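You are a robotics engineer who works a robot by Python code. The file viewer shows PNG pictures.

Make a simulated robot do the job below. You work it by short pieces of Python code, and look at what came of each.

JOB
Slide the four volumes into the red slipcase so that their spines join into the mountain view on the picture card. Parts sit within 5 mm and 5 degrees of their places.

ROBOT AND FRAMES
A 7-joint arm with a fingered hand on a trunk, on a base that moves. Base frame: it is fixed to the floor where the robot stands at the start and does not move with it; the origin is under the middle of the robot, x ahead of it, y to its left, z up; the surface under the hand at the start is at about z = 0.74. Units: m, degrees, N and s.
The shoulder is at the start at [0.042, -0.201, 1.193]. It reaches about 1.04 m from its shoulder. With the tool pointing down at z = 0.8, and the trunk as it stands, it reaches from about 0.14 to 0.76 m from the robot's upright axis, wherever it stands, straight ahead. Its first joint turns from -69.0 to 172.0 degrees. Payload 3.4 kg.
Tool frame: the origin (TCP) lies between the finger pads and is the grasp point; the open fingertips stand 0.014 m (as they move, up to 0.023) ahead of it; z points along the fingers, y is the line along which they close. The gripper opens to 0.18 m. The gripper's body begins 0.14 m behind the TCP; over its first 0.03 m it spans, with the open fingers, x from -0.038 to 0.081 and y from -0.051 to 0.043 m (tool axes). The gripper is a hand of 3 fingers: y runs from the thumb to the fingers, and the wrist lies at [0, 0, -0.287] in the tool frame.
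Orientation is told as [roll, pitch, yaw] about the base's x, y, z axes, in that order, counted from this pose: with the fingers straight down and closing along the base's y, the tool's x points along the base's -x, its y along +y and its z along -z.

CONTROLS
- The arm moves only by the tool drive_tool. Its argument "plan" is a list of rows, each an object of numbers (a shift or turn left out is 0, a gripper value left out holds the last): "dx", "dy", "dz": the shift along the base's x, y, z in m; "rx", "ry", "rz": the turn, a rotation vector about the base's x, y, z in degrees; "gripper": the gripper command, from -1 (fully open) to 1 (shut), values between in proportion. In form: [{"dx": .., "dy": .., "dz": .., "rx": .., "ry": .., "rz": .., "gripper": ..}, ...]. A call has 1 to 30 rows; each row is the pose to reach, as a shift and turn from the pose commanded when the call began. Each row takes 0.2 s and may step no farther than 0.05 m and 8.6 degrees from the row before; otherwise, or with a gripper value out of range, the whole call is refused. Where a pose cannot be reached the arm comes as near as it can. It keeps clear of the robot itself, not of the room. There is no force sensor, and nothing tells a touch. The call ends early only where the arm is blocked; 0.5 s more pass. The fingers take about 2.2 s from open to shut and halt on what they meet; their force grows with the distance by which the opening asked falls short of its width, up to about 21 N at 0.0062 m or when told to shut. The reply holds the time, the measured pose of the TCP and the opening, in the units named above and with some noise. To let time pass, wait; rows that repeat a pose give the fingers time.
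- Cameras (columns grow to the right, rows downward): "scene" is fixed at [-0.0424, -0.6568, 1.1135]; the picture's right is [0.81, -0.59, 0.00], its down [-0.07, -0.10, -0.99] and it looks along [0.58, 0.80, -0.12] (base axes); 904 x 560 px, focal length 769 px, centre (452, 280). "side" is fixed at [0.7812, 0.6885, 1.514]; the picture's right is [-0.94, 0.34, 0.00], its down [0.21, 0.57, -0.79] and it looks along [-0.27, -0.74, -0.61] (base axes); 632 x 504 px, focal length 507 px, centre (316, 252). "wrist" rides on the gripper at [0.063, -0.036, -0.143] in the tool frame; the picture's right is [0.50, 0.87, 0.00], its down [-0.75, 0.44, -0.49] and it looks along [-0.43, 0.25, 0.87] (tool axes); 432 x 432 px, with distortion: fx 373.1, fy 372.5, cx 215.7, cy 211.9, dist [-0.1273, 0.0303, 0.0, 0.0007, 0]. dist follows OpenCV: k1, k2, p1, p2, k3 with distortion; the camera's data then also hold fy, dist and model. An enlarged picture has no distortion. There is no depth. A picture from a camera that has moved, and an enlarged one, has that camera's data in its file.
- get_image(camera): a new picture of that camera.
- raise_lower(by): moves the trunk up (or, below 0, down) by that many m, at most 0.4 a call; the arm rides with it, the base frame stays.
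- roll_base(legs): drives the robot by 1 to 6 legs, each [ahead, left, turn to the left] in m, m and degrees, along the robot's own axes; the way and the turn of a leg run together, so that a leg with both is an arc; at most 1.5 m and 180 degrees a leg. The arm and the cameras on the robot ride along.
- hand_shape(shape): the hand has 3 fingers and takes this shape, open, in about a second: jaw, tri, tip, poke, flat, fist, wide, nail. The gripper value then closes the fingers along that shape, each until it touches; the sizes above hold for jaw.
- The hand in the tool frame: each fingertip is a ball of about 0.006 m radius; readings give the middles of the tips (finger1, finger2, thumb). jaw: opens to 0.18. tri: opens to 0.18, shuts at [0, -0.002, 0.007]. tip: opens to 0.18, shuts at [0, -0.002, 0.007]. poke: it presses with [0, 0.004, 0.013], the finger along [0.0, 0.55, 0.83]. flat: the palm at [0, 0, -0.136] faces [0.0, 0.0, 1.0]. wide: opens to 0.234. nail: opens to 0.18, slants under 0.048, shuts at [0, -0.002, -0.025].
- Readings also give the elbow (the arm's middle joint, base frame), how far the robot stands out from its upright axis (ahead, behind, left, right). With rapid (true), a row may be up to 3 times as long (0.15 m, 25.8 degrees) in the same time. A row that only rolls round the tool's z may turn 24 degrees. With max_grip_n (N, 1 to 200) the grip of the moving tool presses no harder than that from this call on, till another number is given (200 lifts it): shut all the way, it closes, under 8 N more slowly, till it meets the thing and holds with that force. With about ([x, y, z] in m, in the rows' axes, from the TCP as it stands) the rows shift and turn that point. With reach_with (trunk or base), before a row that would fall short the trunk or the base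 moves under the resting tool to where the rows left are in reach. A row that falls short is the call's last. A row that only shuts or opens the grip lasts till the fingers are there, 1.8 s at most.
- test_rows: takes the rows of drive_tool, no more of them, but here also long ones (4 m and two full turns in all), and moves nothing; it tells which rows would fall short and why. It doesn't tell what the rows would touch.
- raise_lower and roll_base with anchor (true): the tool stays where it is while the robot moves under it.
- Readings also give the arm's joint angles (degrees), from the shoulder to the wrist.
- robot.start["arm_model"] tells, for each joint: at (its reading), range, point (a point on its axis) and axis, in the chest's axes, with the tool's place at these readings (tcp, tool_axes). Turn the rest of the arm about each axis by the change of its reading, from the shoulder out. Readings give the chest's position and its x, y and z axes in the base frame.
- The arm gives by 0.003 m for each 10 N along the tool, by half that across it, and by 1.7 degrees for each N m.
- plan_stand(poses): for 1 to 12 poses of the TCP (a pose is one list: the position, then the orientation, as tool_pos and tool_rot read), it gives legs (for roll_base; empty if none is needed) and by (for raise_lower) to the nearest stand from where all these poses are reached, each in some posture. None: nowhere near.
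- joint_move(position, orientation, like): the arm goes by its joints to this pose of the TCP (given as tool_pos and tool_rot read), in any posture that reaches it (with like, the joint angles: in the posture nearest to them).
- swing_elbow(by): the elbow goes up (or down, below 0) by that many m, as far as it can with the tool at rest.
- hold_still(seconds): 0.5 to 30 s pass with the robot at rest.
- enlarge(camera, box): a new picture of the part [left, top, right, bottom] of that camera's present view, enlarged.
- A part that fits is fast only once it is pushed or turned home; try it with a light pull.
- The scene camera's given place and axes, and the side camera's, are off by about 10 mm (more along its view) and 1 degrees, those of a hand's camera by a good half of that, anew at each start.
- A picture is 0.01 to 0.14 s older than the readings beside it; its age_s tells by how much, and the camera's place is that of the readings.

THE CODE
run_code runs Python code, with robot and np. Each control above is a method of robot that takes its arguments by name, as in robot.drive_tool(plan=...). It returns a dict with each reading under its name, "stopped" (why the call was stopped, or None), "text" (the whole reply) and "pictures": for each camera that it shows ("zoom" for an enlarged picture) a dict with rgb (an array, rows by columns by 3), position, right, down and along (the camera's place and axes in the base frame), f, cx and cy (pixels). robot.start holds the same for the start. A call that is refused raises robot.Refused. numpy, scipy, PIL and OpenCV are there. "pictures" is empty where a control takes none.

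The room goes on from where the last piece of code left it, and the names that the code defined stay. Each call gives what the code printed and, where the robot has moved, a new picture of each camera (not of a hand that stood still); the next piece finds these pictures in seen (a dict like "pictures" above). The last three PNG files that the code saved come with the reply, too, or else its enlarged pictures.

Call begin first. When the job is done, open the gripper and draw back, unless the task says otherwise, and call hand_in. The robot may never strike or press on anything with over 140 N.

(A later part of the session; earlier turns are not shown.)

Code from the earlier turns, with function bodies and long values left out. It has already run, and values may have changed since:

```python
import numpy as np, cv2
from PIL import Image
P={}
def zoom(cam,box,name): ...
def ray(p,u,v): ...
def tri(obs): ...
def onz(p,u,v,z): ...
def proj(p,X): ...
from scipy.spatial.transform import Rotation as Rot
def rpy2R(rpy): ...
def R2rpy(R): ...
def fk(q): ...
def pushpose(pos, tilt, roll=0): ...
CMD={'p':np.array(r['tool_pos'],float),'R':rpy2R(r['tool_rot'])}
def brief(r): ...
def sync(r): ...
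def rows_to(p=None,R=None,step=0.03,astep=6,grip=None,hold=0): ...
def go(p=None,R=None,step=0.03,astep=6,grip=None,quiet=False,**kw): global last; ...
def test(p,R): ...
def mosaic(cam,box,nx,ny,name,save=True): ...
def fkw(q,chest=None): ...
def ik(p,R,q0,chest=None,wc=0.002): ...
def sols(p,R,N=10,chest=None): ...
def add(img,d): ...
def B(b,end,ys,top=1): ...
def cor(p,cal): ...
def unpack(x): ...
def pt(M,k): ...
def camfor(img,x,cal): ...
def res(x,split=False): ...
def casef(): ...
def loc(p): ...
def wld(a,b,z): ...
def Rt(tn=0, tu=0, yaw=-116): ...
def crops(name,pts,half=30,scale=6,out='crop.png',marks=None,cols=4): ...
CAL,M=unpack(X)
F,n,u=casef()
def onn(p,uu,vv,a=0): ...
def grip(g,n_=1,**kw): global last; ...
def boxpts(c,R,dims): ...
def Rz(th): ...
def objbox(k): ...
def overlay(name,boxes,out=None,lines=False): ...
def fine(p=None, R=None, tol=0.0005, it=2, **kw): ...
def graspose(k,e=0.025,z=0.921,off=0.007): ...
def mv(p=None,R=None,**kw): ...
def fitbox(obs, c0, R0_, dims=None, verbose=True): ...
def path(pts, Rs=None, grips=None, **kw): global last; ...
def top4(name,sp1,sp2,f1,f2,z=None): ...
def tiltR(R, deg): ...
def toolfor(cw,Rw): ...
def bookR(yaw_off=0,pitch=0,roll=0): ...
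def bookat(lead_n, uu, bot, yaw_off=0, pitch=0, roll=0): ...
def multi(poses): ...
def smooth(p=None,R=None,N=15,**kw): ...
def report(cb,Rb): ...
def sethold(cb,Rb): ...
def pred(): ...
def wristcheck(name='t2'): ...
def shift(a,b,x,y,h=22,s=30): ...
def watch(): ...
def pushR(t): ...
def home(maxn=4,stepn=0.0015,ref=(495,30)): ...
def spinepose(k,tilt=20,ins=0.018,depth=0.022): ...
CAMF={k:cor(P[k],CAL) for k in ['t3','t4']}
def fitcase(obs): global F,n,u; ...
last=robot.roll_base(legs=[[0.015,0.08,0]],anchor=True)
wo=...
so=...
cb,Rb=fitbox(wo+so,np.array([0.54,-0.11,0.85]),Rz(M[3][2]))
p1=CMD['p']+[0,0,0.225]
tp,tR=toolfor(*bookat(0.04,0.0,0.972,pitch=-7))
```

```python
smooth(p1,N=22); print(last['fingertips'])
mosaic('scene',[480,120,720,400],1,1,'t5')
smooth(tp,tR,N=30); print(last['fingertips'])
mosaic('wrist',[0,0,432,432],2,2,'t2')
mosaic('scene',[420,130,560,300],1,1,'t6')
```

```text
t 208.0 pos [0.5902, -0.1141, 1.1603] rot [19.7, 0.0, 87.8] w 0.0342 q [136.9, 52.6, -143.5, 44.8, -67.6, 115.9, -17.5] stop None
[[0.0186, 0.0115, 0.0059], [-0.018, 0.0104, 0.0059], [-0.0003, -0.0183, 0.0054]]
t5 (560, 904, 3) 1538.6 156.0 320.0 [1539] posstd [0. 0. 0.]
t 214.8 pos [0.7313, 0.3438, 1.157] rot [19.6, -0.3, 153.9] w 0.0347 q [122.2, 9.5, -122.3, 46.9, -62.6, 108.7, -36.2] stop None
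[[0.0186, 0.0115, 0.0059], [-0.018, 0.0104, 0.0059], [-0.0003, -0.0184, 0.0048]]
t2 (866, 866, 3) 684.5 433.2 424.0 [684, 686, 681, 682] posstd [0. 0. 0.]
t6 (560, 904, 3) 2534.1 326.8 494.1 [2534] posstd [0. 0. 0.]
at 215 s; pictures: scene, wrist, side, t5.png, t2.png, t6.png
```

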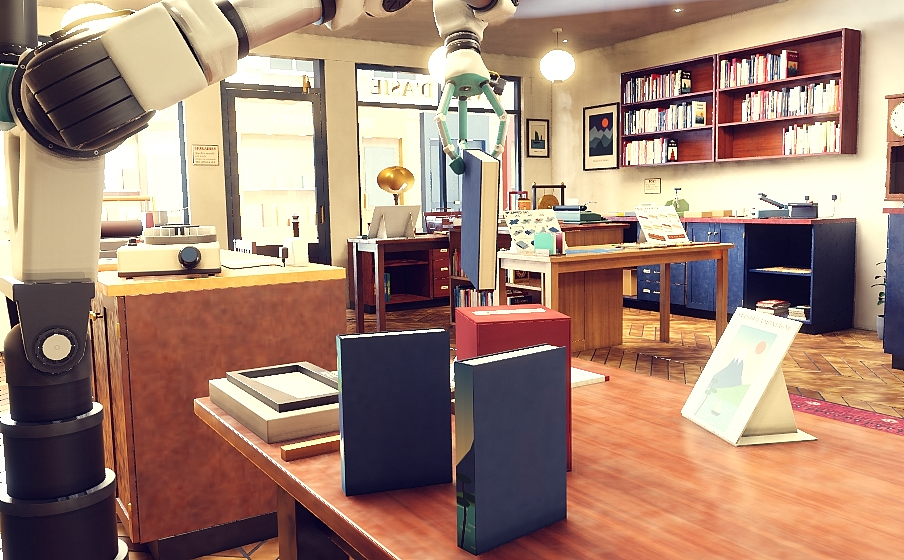

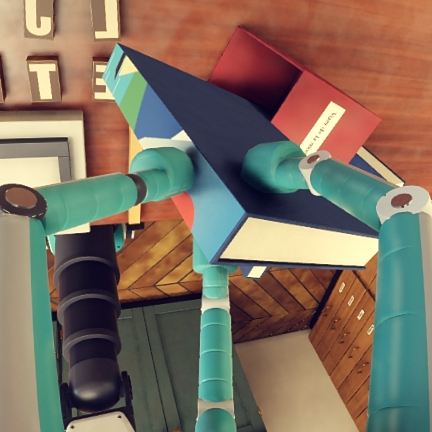

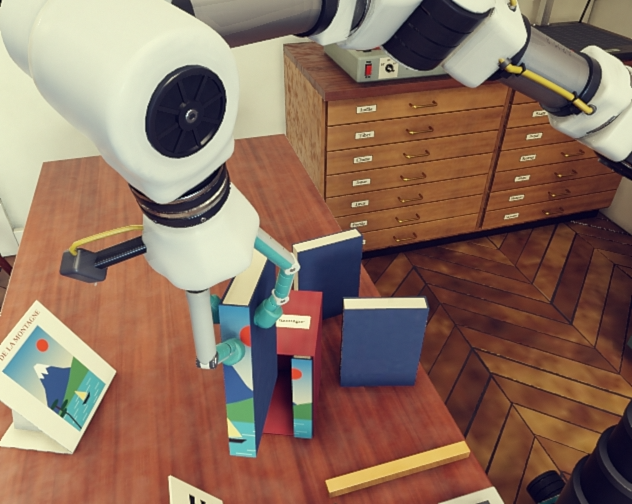

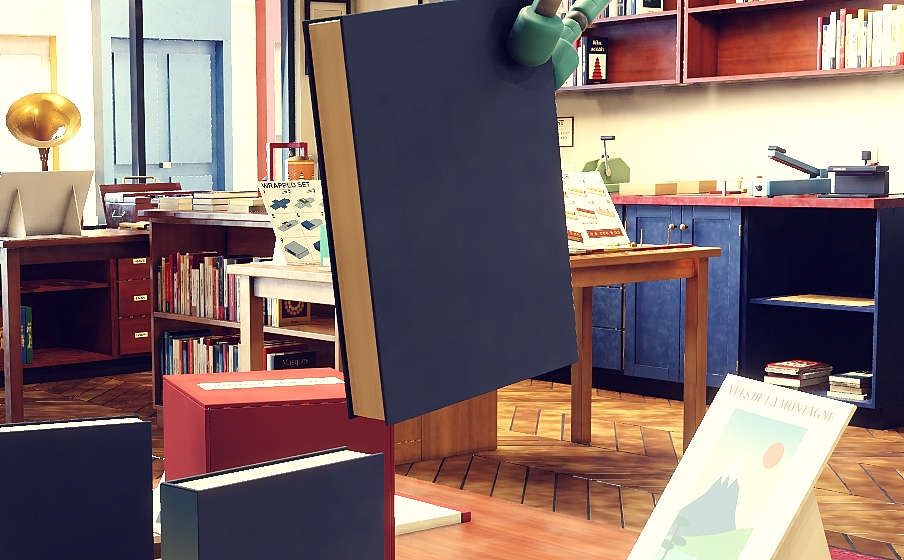

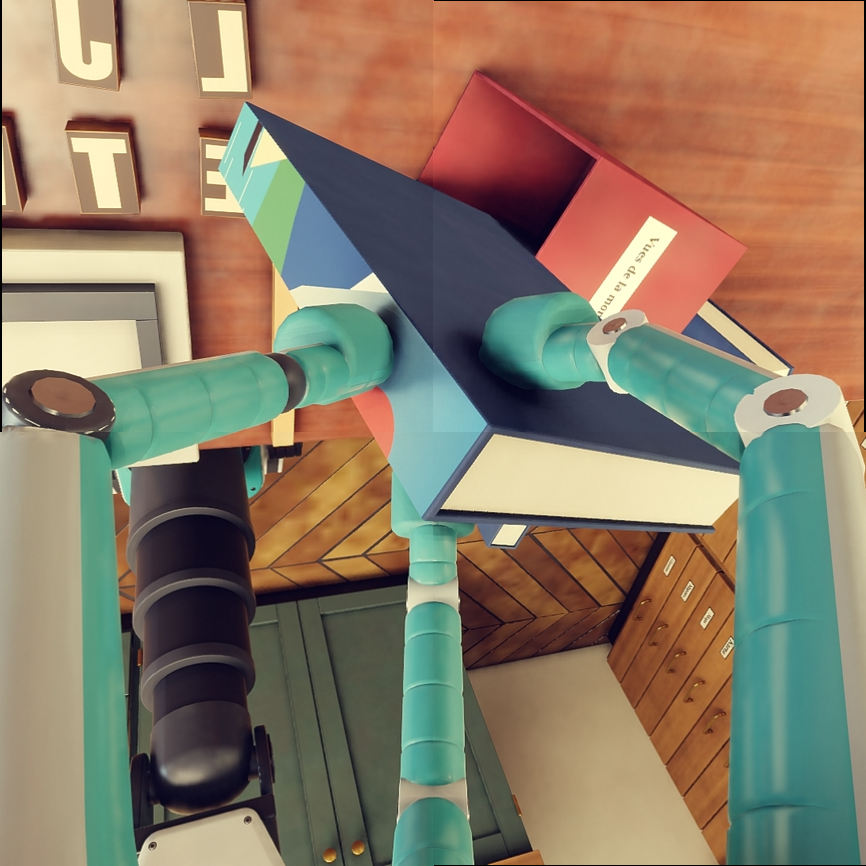

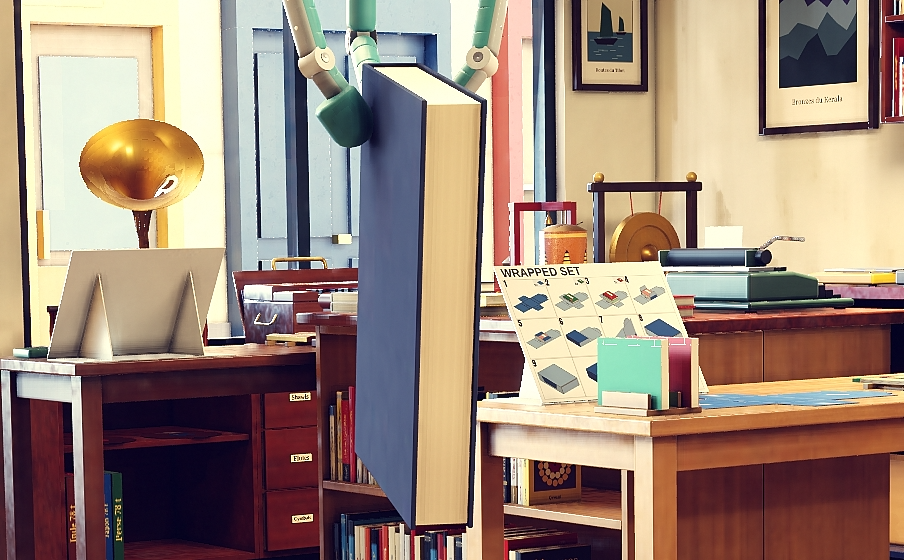

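```python
so=[('t6',(-1,1,1),(422,100)),('t6',(-1,-1,1),(487,99)),('t6',(-1,1,-1),(411,530)),('t6',(-1,-1,-1),(473,529)),('t6',(1,1,1),(363,64)),('t6',(1,1,-1),(355,453))]
wo=[('t2',(1,-1,1),(488,424)),('t2',(1,1,1),(424,519)),('t2',(1,-1,-1),(246,101)),('t2',(1,1,-1),(218,167)),('t2',(-1,1,1),(714,531))]
cb,Rb=fitbox(so+wo,*pred()); report(cb,Rb); sethold(cb,Rb)
e=Rot.from_matrix(Rz(M['c'][2]).T@Rb).as_euler('ZYX',degrees=True)
tp,tR=toolfor(*bookat(0.05,0.0,0.778,pitch=e[1])); print(tp-CMD['p'])
smooth(tp,tR,N=20)
tp,tR=toolfor(*bookat(0.02,0.008,0.778,pitch=1.5)); print(tp,R2rpy(tR),test(tp,tR))
smooth(tp,tR,N=14); print(last['fingertips'])
last=robot.hold_still(seconds=1)
def look():
    mosaic('wrist',[0,0,432,432],2,2,'t2')
    mosaic('side',[190,330,335,504],1,2,'t5')
    mosaic('scene',[430,250,590,370],1,1,'t4')
look()
```

```text
centre [0.7097 0.3008 1.075 ] yaw,pitch,roll [ 64.0058 -10.5034   0.1326] res [ 0.8  0.4 -0.8  0.8  1.1 -0.5 -0.4 -1.9 -0.1 -0.9  0.8 -2.2  0.5  0.4
 -0.9 -2.5 -0.2  0.9  1.4  0.9 -3.9 -0.7]
rel yaw,pitch,roll [ -0.939  -10.5034   0.1326]
   spine R top [ 0.1526 -0.0153  1.1853]
   spine R bot [ 0.1887 -0.0152  0.9901]
   spine L top [0.1521 0.0135 1.1852]
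   spine L bot [0.1883 0.0136 0.99  ]
   fore R top [ 0.0159 -0.0175  1.16  ]
   fore R bot [ 0.0521 -0.0174  0.9648]
   fore L top [0.0154 0.0113 1.1599]
   fore L bot [0.0516 0.0114 0.9647]
hold [-0.0008  0.0174  0.094 ] [ -89.6134   30.5965 -179.7588]
[ 0.0001 -0.0021 -0.1867]
t 219.1 pos [0.7306, 0.3412, 0.9706] rot [19.8, -0.1, 154.9] w 0.0347 q [110.2, 12.3, -125.6, 57.3, -67.1, 92.1, -28.7] stop None
[0.7423 0.346  0.9459] [ 32.0973   0.0357 155.2785] every row is in reach
fingertips at the last pose, as now bent (base frame): [[0.753, 0.326, 0.946], [0.72, 0.341, 0.946], [0.747, 0.356, 0.932]]
t 222.5 pos [0.7409, 0.3451, 0.9445] rot [31.8, 0.1, 155.2] w 0.0349 q [104.6, 1.0, -129.1, 40.6, -69.9, 102.0, -34.2] stop None
[[0.0186, 0.0115, 0.0059], [-0.018, 0.0104, 0.0059], [-0.0003, -0.0184, 0.0048]]
t2 (866, 866, 3) 684.5 433.2 424.0 [684, 686, 681, 682] posstd [0. 0. 0.]
t5 (821, 632, 3) 2208.0 549.2 -277.6 [2208, 2208] posstd [0. 0. 0.]
t4 (560, 904, 3) 3590.0 181.3 140.0 [3590] posstd [0. 0. 0.]
at 223 s; pictures: scene, wrist, side, t2.png, t5.png, t4.png
```

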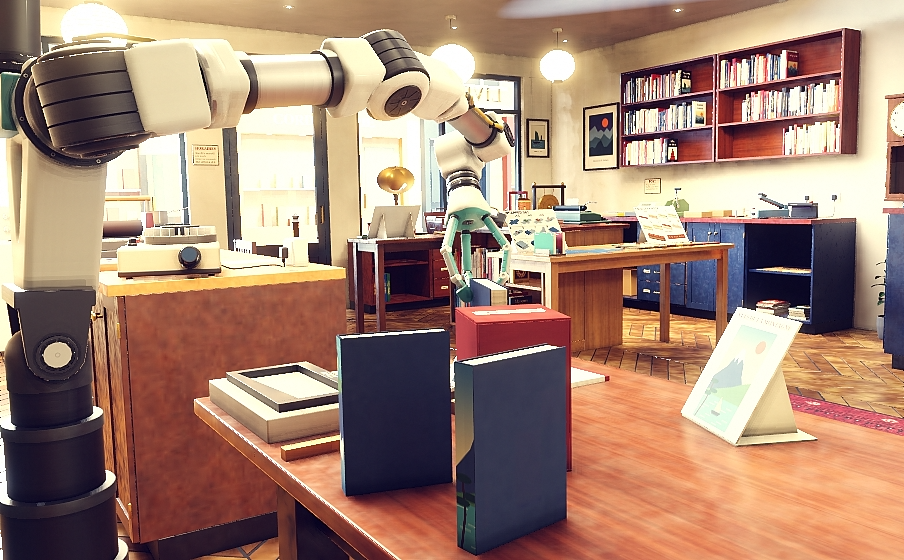

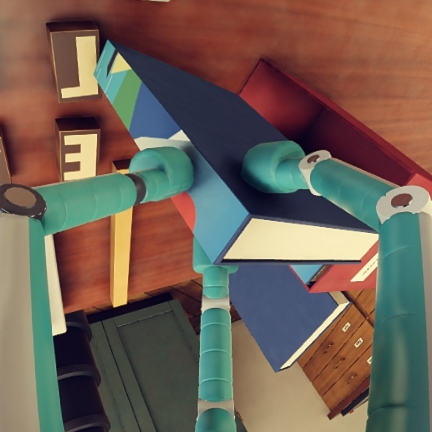

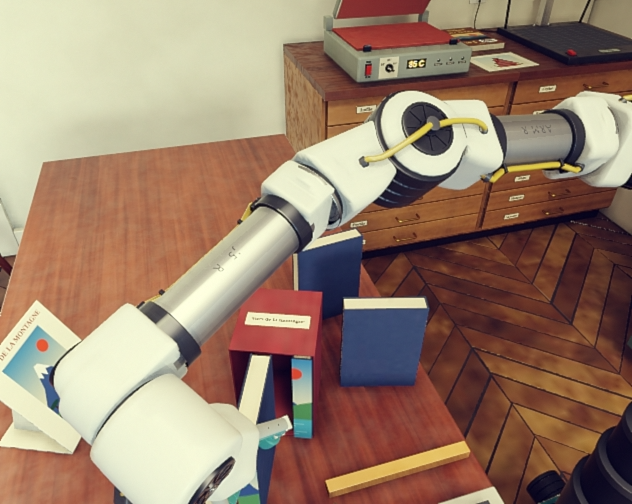

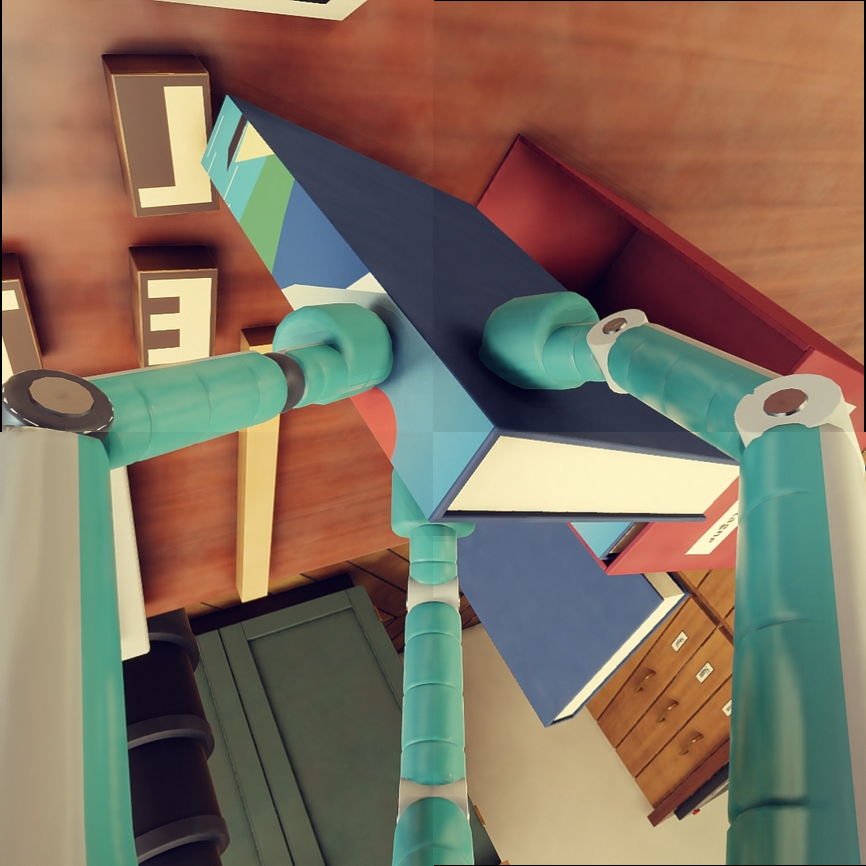

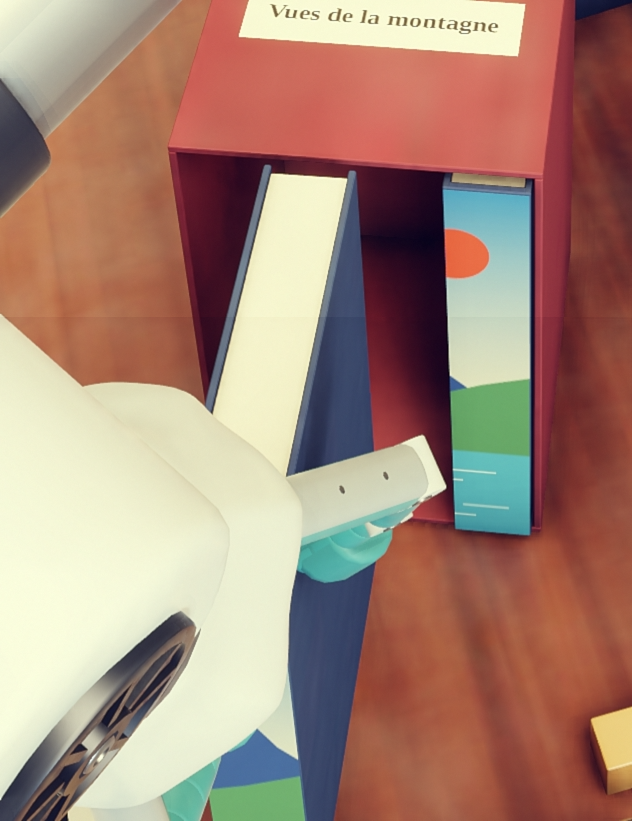

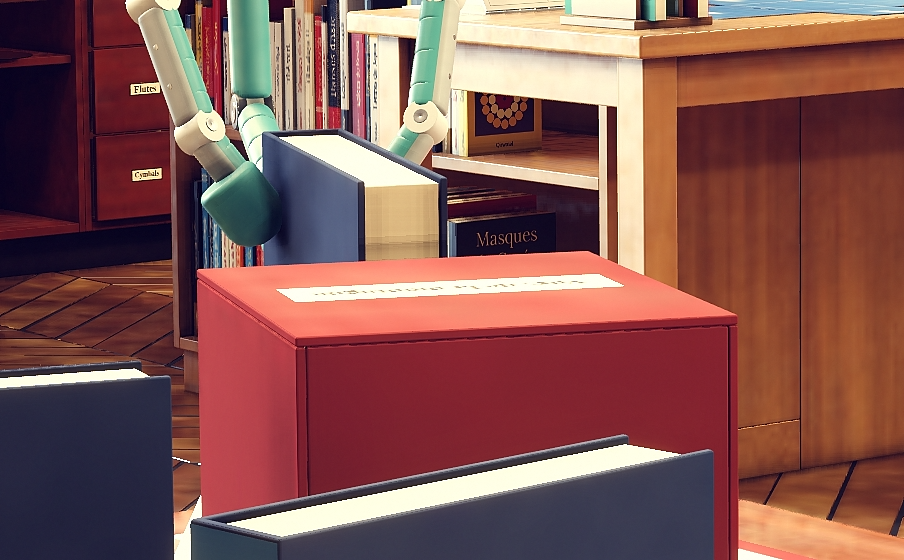

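```python
sd_=[('t5',(-1,-1,1),(264,165)),('t5',(-1,1,1),(357,171))]
so=[('t4',(-1,1,1),(358,182)),('t4',(-1,-1,1),(447,177)),('t4',(1,1,1),(262,131)),('t4',(1,-1,1),(343,128))]
wo=[('t2',(1,-1,1),(495,426)),('t2',(1,1,1),(430,521)),('t2',(1,-1,-1),(227,95)),('t2',(1,1,-1),(201,164)),('t2',(-1,1,1),(705,519))]
cb,Rb=fitbox(sd_+so+wo,*pred()); report(cb,Rb); sethold(cb,Rb)
tp,tR=toolfor(*bookat(0.011,0.010,0.764,pitch=0.5)); print(tp,R2rpy(tR),test(tp,tR))
smooth(tp,tR,N=10); print(last['fingertips'])
last=robot.hold_still(seconds=1)
look()
```

```text
centre [0.7156 0.2899 0.8727] yaw,pitch,roll [65.6219 -1.1866  0.1595] res [ 3.4 -1.4 -0.9 -1.9  1.3 -1.1 -1.   0.3 -0.8 -0.6 -3.8 -0.7  0.1 -0.5
 -0.1 -2.7 -0.5  0.4 -0.1 -0.6 -1.1 -1.5]
rel yaw,pitch,roll [ 0.6772 -1.1866  0.1595]
   spine R top [ 0.1619 -0.0069  0.9734]
   spine R bot [ 0.166  -0.0075  0.7749]
   spine L top [0.1622 0.0219 0.9733]
   spine L bot [0.1663 0.0213 0.7748]
   fore R top [ 0.0229 -0.0053  0.9705]
   fore R bot [ 0.027  -0.0059  0.772 ]
   fore L top [0.0233 0.0235 0.9704]
   fore L bot [0.0274 0.0229 0.772 ]
hold [-0.0008  0.0138  0.095 ] [-90.4098  33.2835 179.9775]
[0.7398 0.3348 0.934 ] [ 33.7829   0.2053 154.6039] every row is in reach
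fingertips at the last pose, as now bent (base frame): [[0.75, 0.315, 0.935], [0.718, 0.33, 0.934], [0.745, 0.345, 0.919]]
t 226.3 pos [0.7399, 0.332, 0.9338] rot [33.2, 0.1, 154.7] w 0.0349 q [103.5, 1.5, -129.9, 40.5, -70.6, 101.9, -34.1] stop None
[[0.0186, 0.0115, 0.0059], [-0.018, 0.0104, 0.0059], [-0.0003, -0.0184, 0.0048]]
t2 (866, 866, 3) 684.5 433.2 424.0 [684, 686, 681, 682] posstd [0. 0. 0.]
t5 (821, 632, 3) 2208.0 549.2 -277.6 [2208, 2208] posstd [0. 0. 0.]
t4 (560, 904, 3) 3590.0 181.3 140.0 [3590] posstd [0. 0. 0.]
at 227 s; pictures: scene, wrist, side, t2.png, t5.png, t4.png
```

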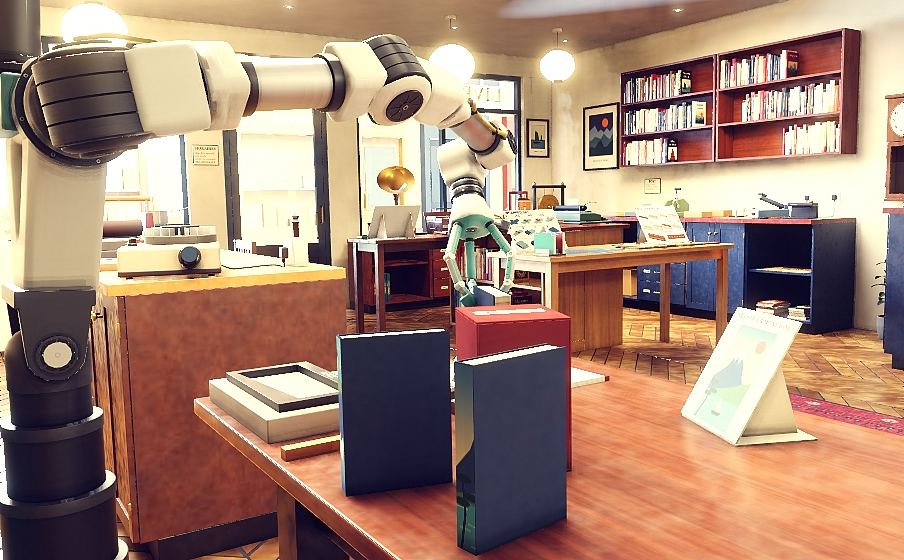

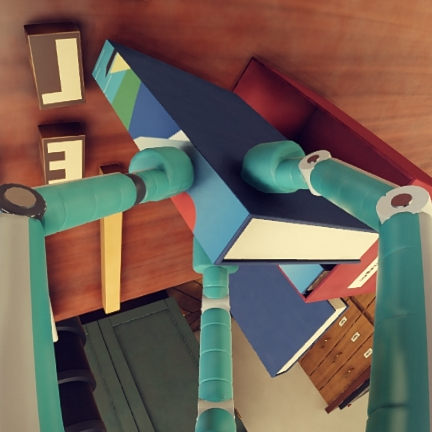

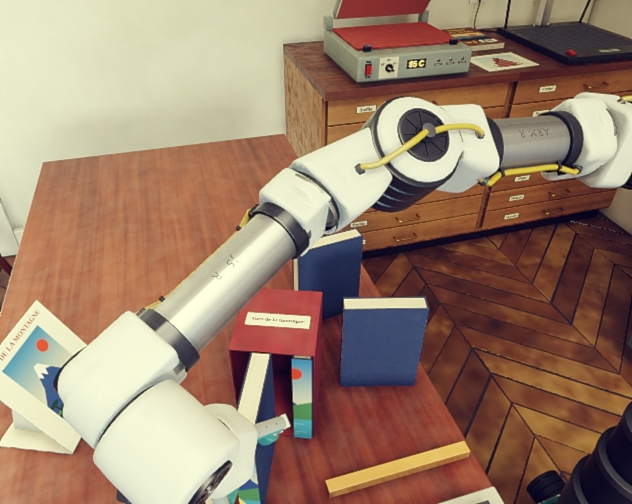

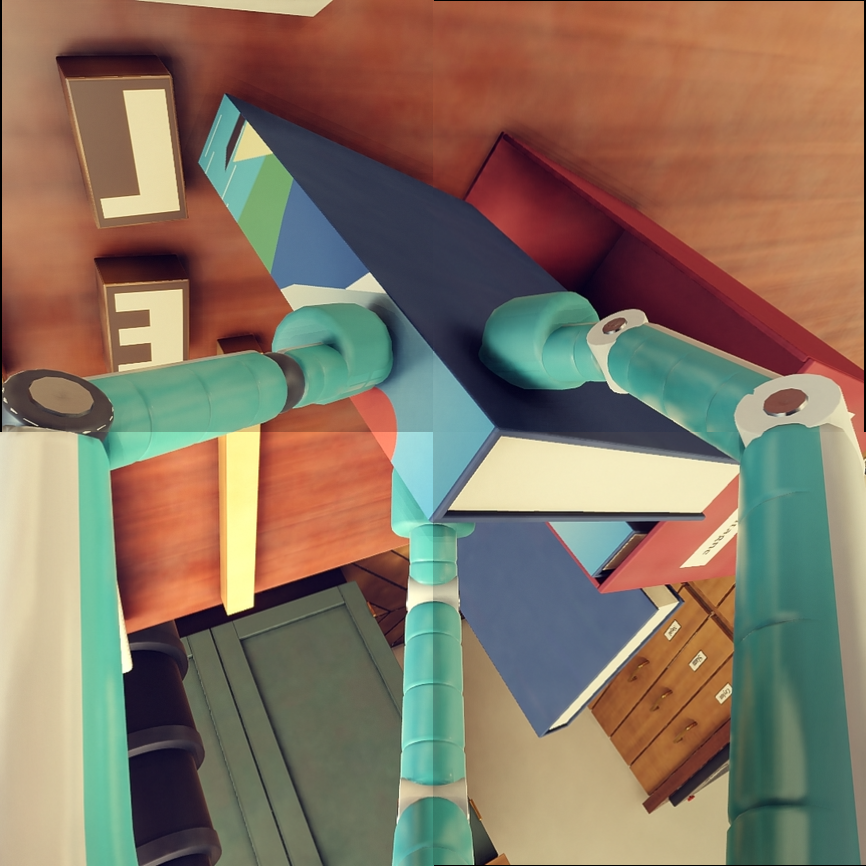

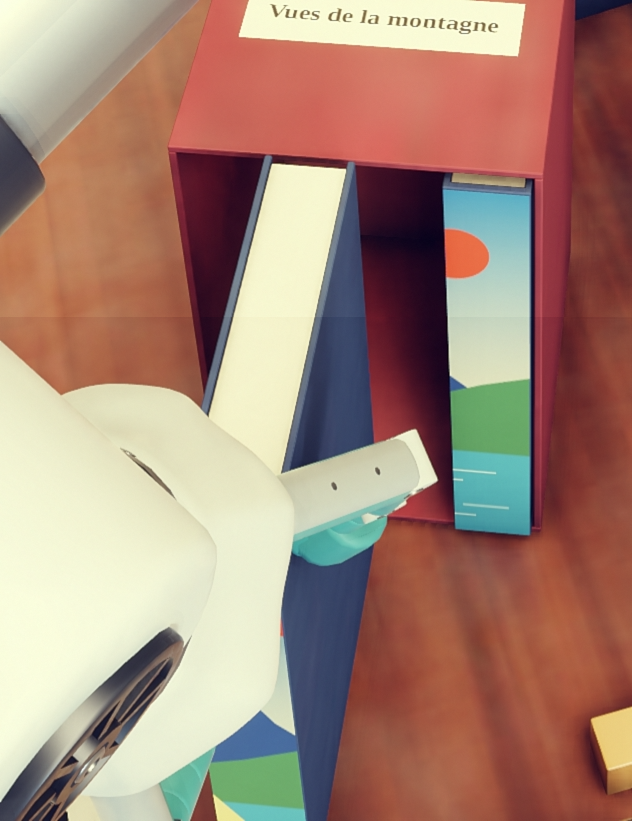

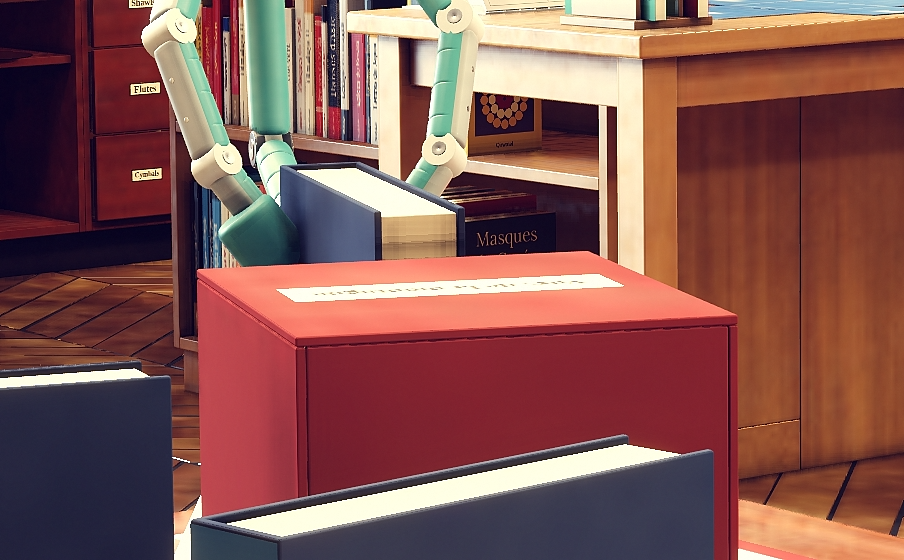

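```python
sd_=[('t5',(-1,-1,1),(265,155)),('t5',(-1,1,1),(356,161))]
so=[('t4',(-1,1,1),(375,211)),('t4',(-1,-1,1),(465,207)),('t4',(1,1,1),(280,165)),('t4',(1,-1,1),(362,162))]
wo=[('t2',(1,-1,1),(496,426)),('t2',(1,1,1),(430,521)),('t2',(1,-1,-1),(225,93)),('t2',(1,1,-1),(198,162)),('t2',(-1,1,1),(704,518))]
cb,Rb=fitbox(sd_+so+wo,*pred()); report(cb,Rb); sethold(cb,Rb)
print(loc(tri([(cor(P['t5'],CAL),356,161),(cor(P['t4'],CAL),375,211)])[0]),loc(tri([(cor(P['t5'],CAL),265,155),(cor(P['t4'],CAL),465,207)])[0]))
tp,tR=toolfor(*bookat(0.005,0.010,0.7452,pitch=0)); print(tp-CMD['p'],R2rpy(tR))
smooth(tp,tR,N=8)
watch(); REF={'t3':P['t3']['rgb'].copy(),'t4':P['t4']['rgb'].copy()}
Image.fromarray(P['t3']['rgb']).save('before.png')
mv(CMD['p']-0.013*n,step=0.003)
watch()
```

```text
centre [0.7137 0.2755 0.8628] yaw,pitch,roll [64.6481 -0.0504 -0.0893] res [ 2.9 -2.8 -1.4 -2.1  2.1  0.2 -0.2  0.2  2.9 -0.5 -0.3 -0.9 -0.6  0.5
 -0.7 -1.9 -0.7  0.5  0.2 -0.5 -3.6  0.3]
rel yaw,pitch,roll [-0.2966 -0.0504 -0.0893]
   spine R top [ 0.1503 -0.0018  0.9621]
   spine R bot [ 0.1505 -0.0015  0.7636]
   spine L top [0.1502 0.027  0.9622]
   spine L bot [0.1503 0.0273 0.7636]
   fore R top [ 0.0113 -0.0025  0.962 ]
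   fore R bot [ 0.0115 -0.0022  0.7635]
   fore L top [0.0111 0.0263 0.9621]
   fore L bot [0.0113 0.0266 0.7635]
hold [0.0016 0.0143 0.0952] [ -90.053    33.8335 -179.9135]
[ 0.0121 -0.003   0.962 ] [0.0125 0.0269 0.962 ]
[-0.005  -0.0045 -0.0184] [ 33.8334   0.1161 154.9007]
t 229.7 pos [0.735, 0.3291, 0.9146] rot [33.2, 0.1, 154.7] w 0.0351 q [102.5, 2.3, -129.9, 42.2, -71.1, 100.4, -32.8] stop None
t3 (880, 632, 3) 3049.1 547.7 -435.7 [3049, 3049] posstd [0. 0. 0.]
t4 (560, 904, 3) 3590.0 181.3 140.0 [3590] posstd [0. 0. 0.]
case shift px: scene (4, 2, 0.97) (3, 1, 0.98) (-8, 2, 0.95) side (5, -8, 0.98) (26, -21, 0.76)
t 231.4 pos [0.7287, 0.3166, 0.9159] rot [33.3, -0.1, 154.9] w 0.0351 q [103.4, 4.4, -129.9, 45.9, -71.5, 99.8, -31.6] stop None
t3 (880, 632, 3) 3049.1 547.7 -435.7 [3049, 3049] posstd [0. 0. 0.]
t4 (560, 904, 3) 3590.0 181.3 140.0 [3590] posstd [0. 0. 0.]
case shift px: scene (0, 0, 1.0) (0, 0, 1.0) (0, 0, 1.0) side (0, 0, 1.0) (0, 0, 1.0)
at 231 s; pictures: scene, wrist, side, before.png, t3.png, t4.png
```

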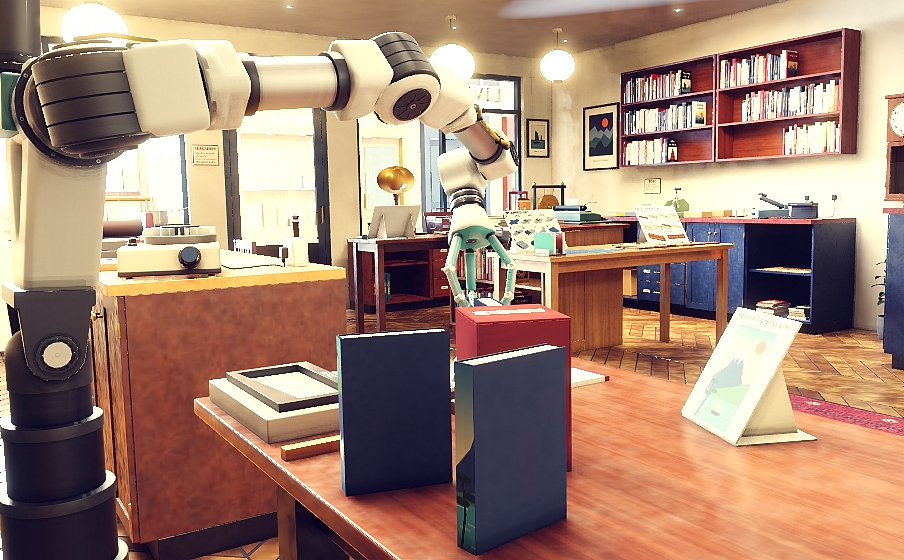

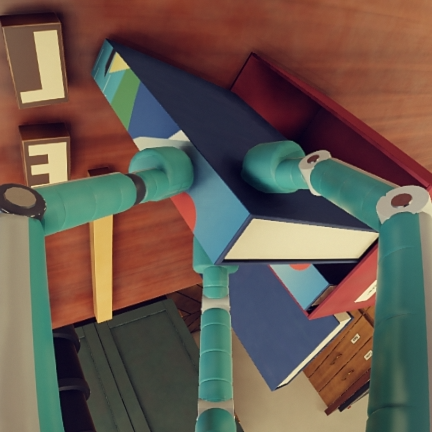

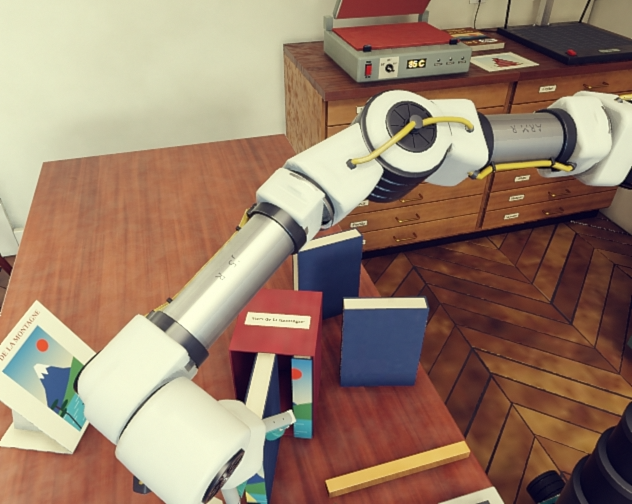

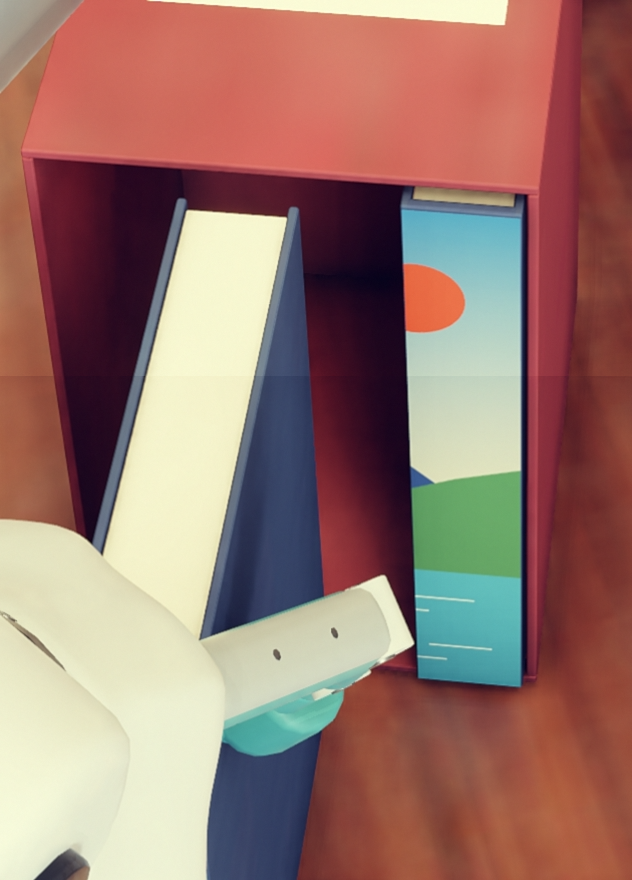

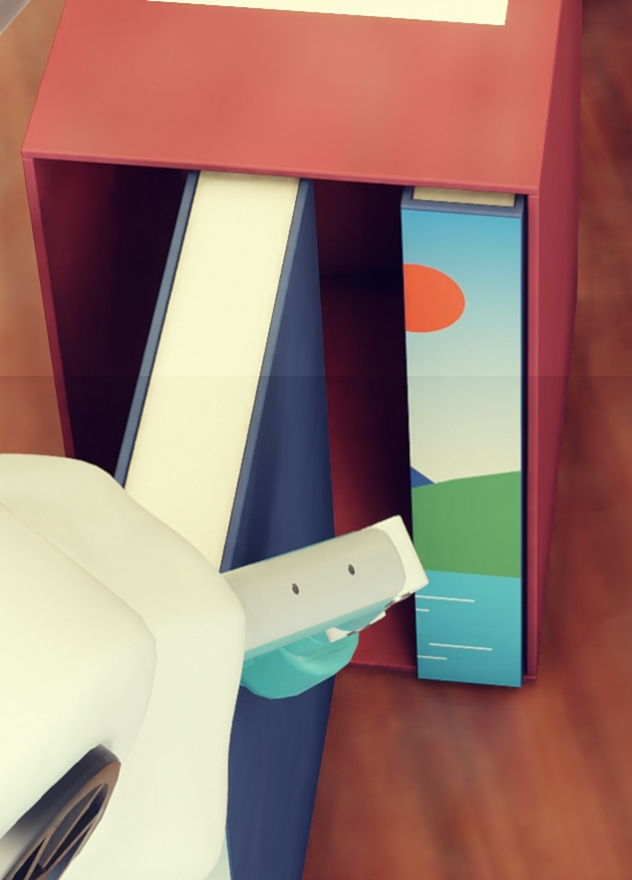

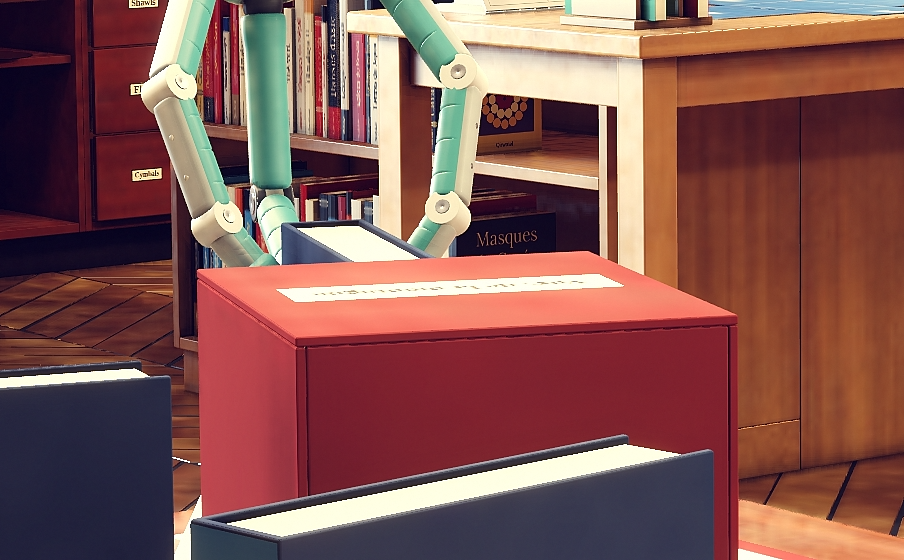

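```python
cs=CAMF['t3']
print([loc(onz(cs,*uv,0.9437)) for uv in [(314,181),(231,571),(188,171),(116,478)]])
mv(CMD['p']-0.022*n,step=0.004)
smooth(CMD['p']-0.0235*u,N=8)
watch()
```

```text
[array([-0.0011, -0.0083,  0.9437]), array([ 0.1092, -0.0069,  0.9437]), array([-0.0013,  0.0229,  0.9437]), array([0.0881, 0.0225, 0.9437])]
t 232.9 pos [0.7199, 0.2976, 0.9143] rot [33.3, 0.0, 154.7] w 0.0351 q [104.8, 7.7, -130.0, 51.1, -72.3, 98.5, -30.0] stop None
t 235.1 pos [0.6987, 0.308, 0.9151] rot [33.4, 0.2, 154.8] w 0.0351 q [105.9, 8.8, -129.2, 56.9, -72.1, 98.1, -25.6] stop None
t3 (880, 632, 3) 3049.1 547.7 -435.7 [3049, 3049] posstd [0. 0. 0.]
t4 (560, 904, 3) 3590.0 181.3 140.0 [3590] posstd [0. 0. 0.]
case shift px: scene (0, 0, 1.0) (0, 0, 1.0) (0, 0, 1.0) side (0, 0, 1.0) (0, 0, 0.99)
at 235 s; pictures: scene, wrist, side, t3.png, t4.png
```

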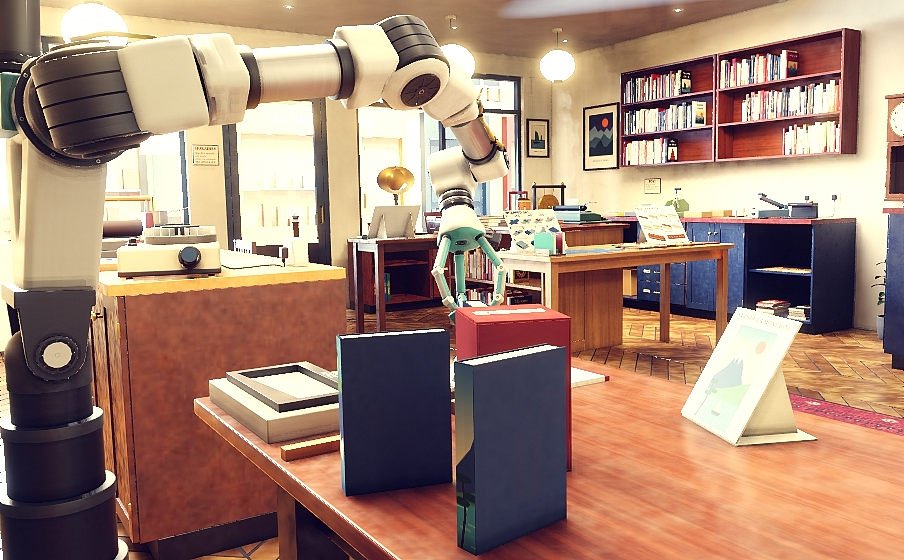

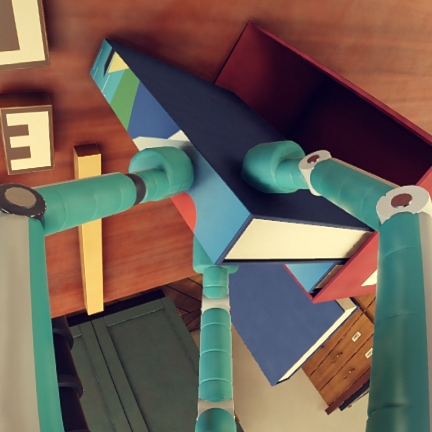

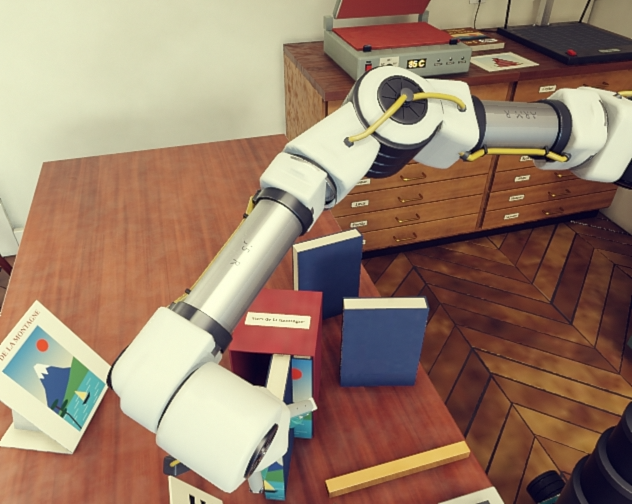

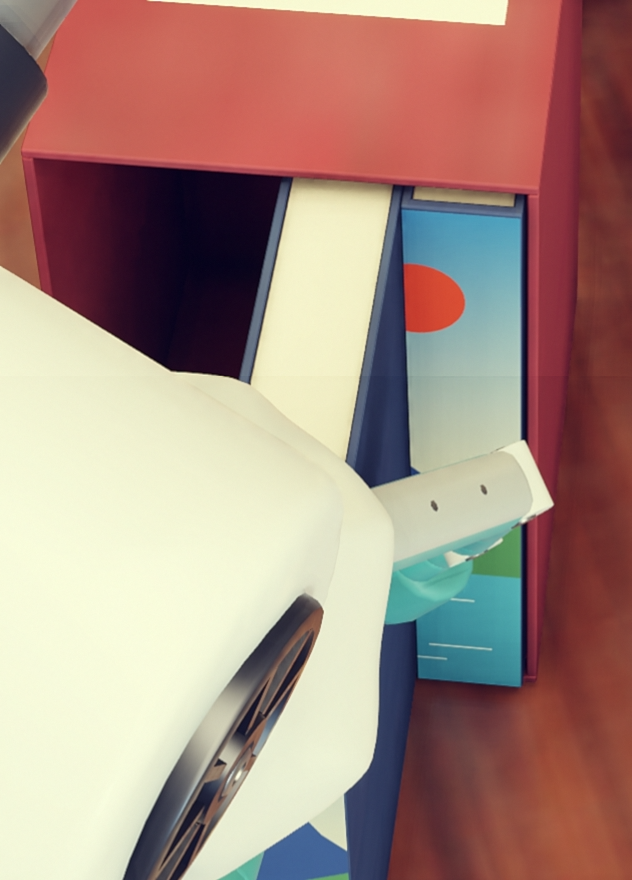

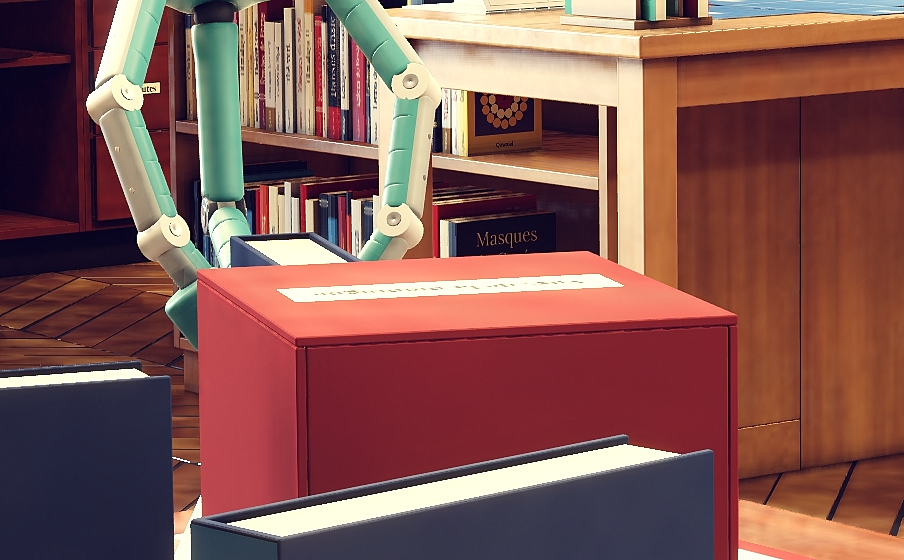

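```python
smooth(CMD['p']-0.030*n,N=10)
watch()
smooth(CMD['p']-0.030*n-0.0007*u,N=10)
watch()
Image.fromarray(P['t3']['rgb']).save('before.png')
mv(CMD['p']+[0,0,-0.0015],step=0.001)
for g in [0.66,0.58,0.5,0.42]:
    grip(g,2)
print(loc(CMD['p']))
mv(CMD['p']+0.055*n,step=0.01)
grip(1,1,max_grip_n=5)
watch()
```

```text
t 237.4 pos [0.6853, 0.2809, 0.9151] rot [33.4, 0.2, 154.8] w 0.0351 q [107.5, 13.0, -129.5, 62.9, -73.2, 96.9, -24.2] stop None
t3 (880, 632, 3) 3049.1 547.7 -435.7 [3049, 3049] posstd [0. 0. 0.]
t4 (560, 904, 3) 3590.0 181.3 140.0 [3590] posstd [0. 0. 0.]
case shift px: scene (1, 0, 0.98) (1, 0, 0.98) (26, -1, 0.95) side (0, -1, 1.0) (1, -1, 0.98)
t 239.7 pos [0.6741, 0.2543, 0.9165] rot [33.5, 0.1, 154.7] w 0.0351 q [107.3, 16.8, -129.8, 67.4, -75.1, 95.4, -23.2] stop None
t3 (880, 632, 3) 3049.1 547.7 -435.7 [3049, 3049] posstd [0. 0. 0.]
t4 (560, 904, 3) 3590.0 181.3 140.0 [3590] posstd [0. 0. 0.]
case shift px: scene (2, 1, 0.97) (1, 0, 0.98) (9, 0, 0.95) side (1, -2, 1.0) (4, -3, 0.97)
t 240.4 pos [0.6716, 0.2538, 0.9138] rot [33.5, 0.1, 154.7] w 0.0351 q [107.2, 16.9, -129.8, 67.5, -75.1, 95.4, -23.1] stop None
g 0.66 w 0.0351 [[0.0186, 0.0115, 0.0059], [-0.018, 0.0104, 0.0059], [0.0003, -0.019, 0.0044]] None
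g 0.58 w 0.0383 [[0.0206, 0.0127, 0.0058], [-0.0203, 0.0126, 0.0059], [0.0001, -0.02, 0.0046]] None
g 0.5 w 0.0448 [[0.0249, 0.0151, 0.0069], [-0.0259, 0.0148, 0.0079], [-0.0003, -0.0288, 0.0066]] None
g 0.42 w 0.0526 [[0.0279, 0.0168, 0.007], [-0.0284, 0.0154, 0.0067], [0.0003, -0.0324, 0.007]] None
[ 0.0444 -0.0159  0.9141]
t 246.0 pos [0.6951, 0.3031, 0.9135] rot [33.7, 0.0, 154.7] w 0.0526 q [104.0, 9.3, -128.2, 56.6, -73.7, 98.1, -25.6] stop None
g 1 w 0.0 [[0.006, 0.0031, 0.0079], [-0.0055, 0.0029, 0.0091], [-0.0004, -0.0054, 0.0079]] None
t3 (880, 632, 3) 3049.1 547.7 -435.7 [3049, 3049] posstd [0. 0. 0.]
t4 (560, 904, 3) 3590.0 181.3 140.0 [3590] posstd [0. 0. 0.]
case shift px: scene (1, 0, 0.97) (1, 0, 0.99) (8, 0, 0.95) side (1, -2, 1.0) (5, -3, 0.98)
at 248 s; pictures: scene, wrist, side, before.png, t3.png, t4.png
```

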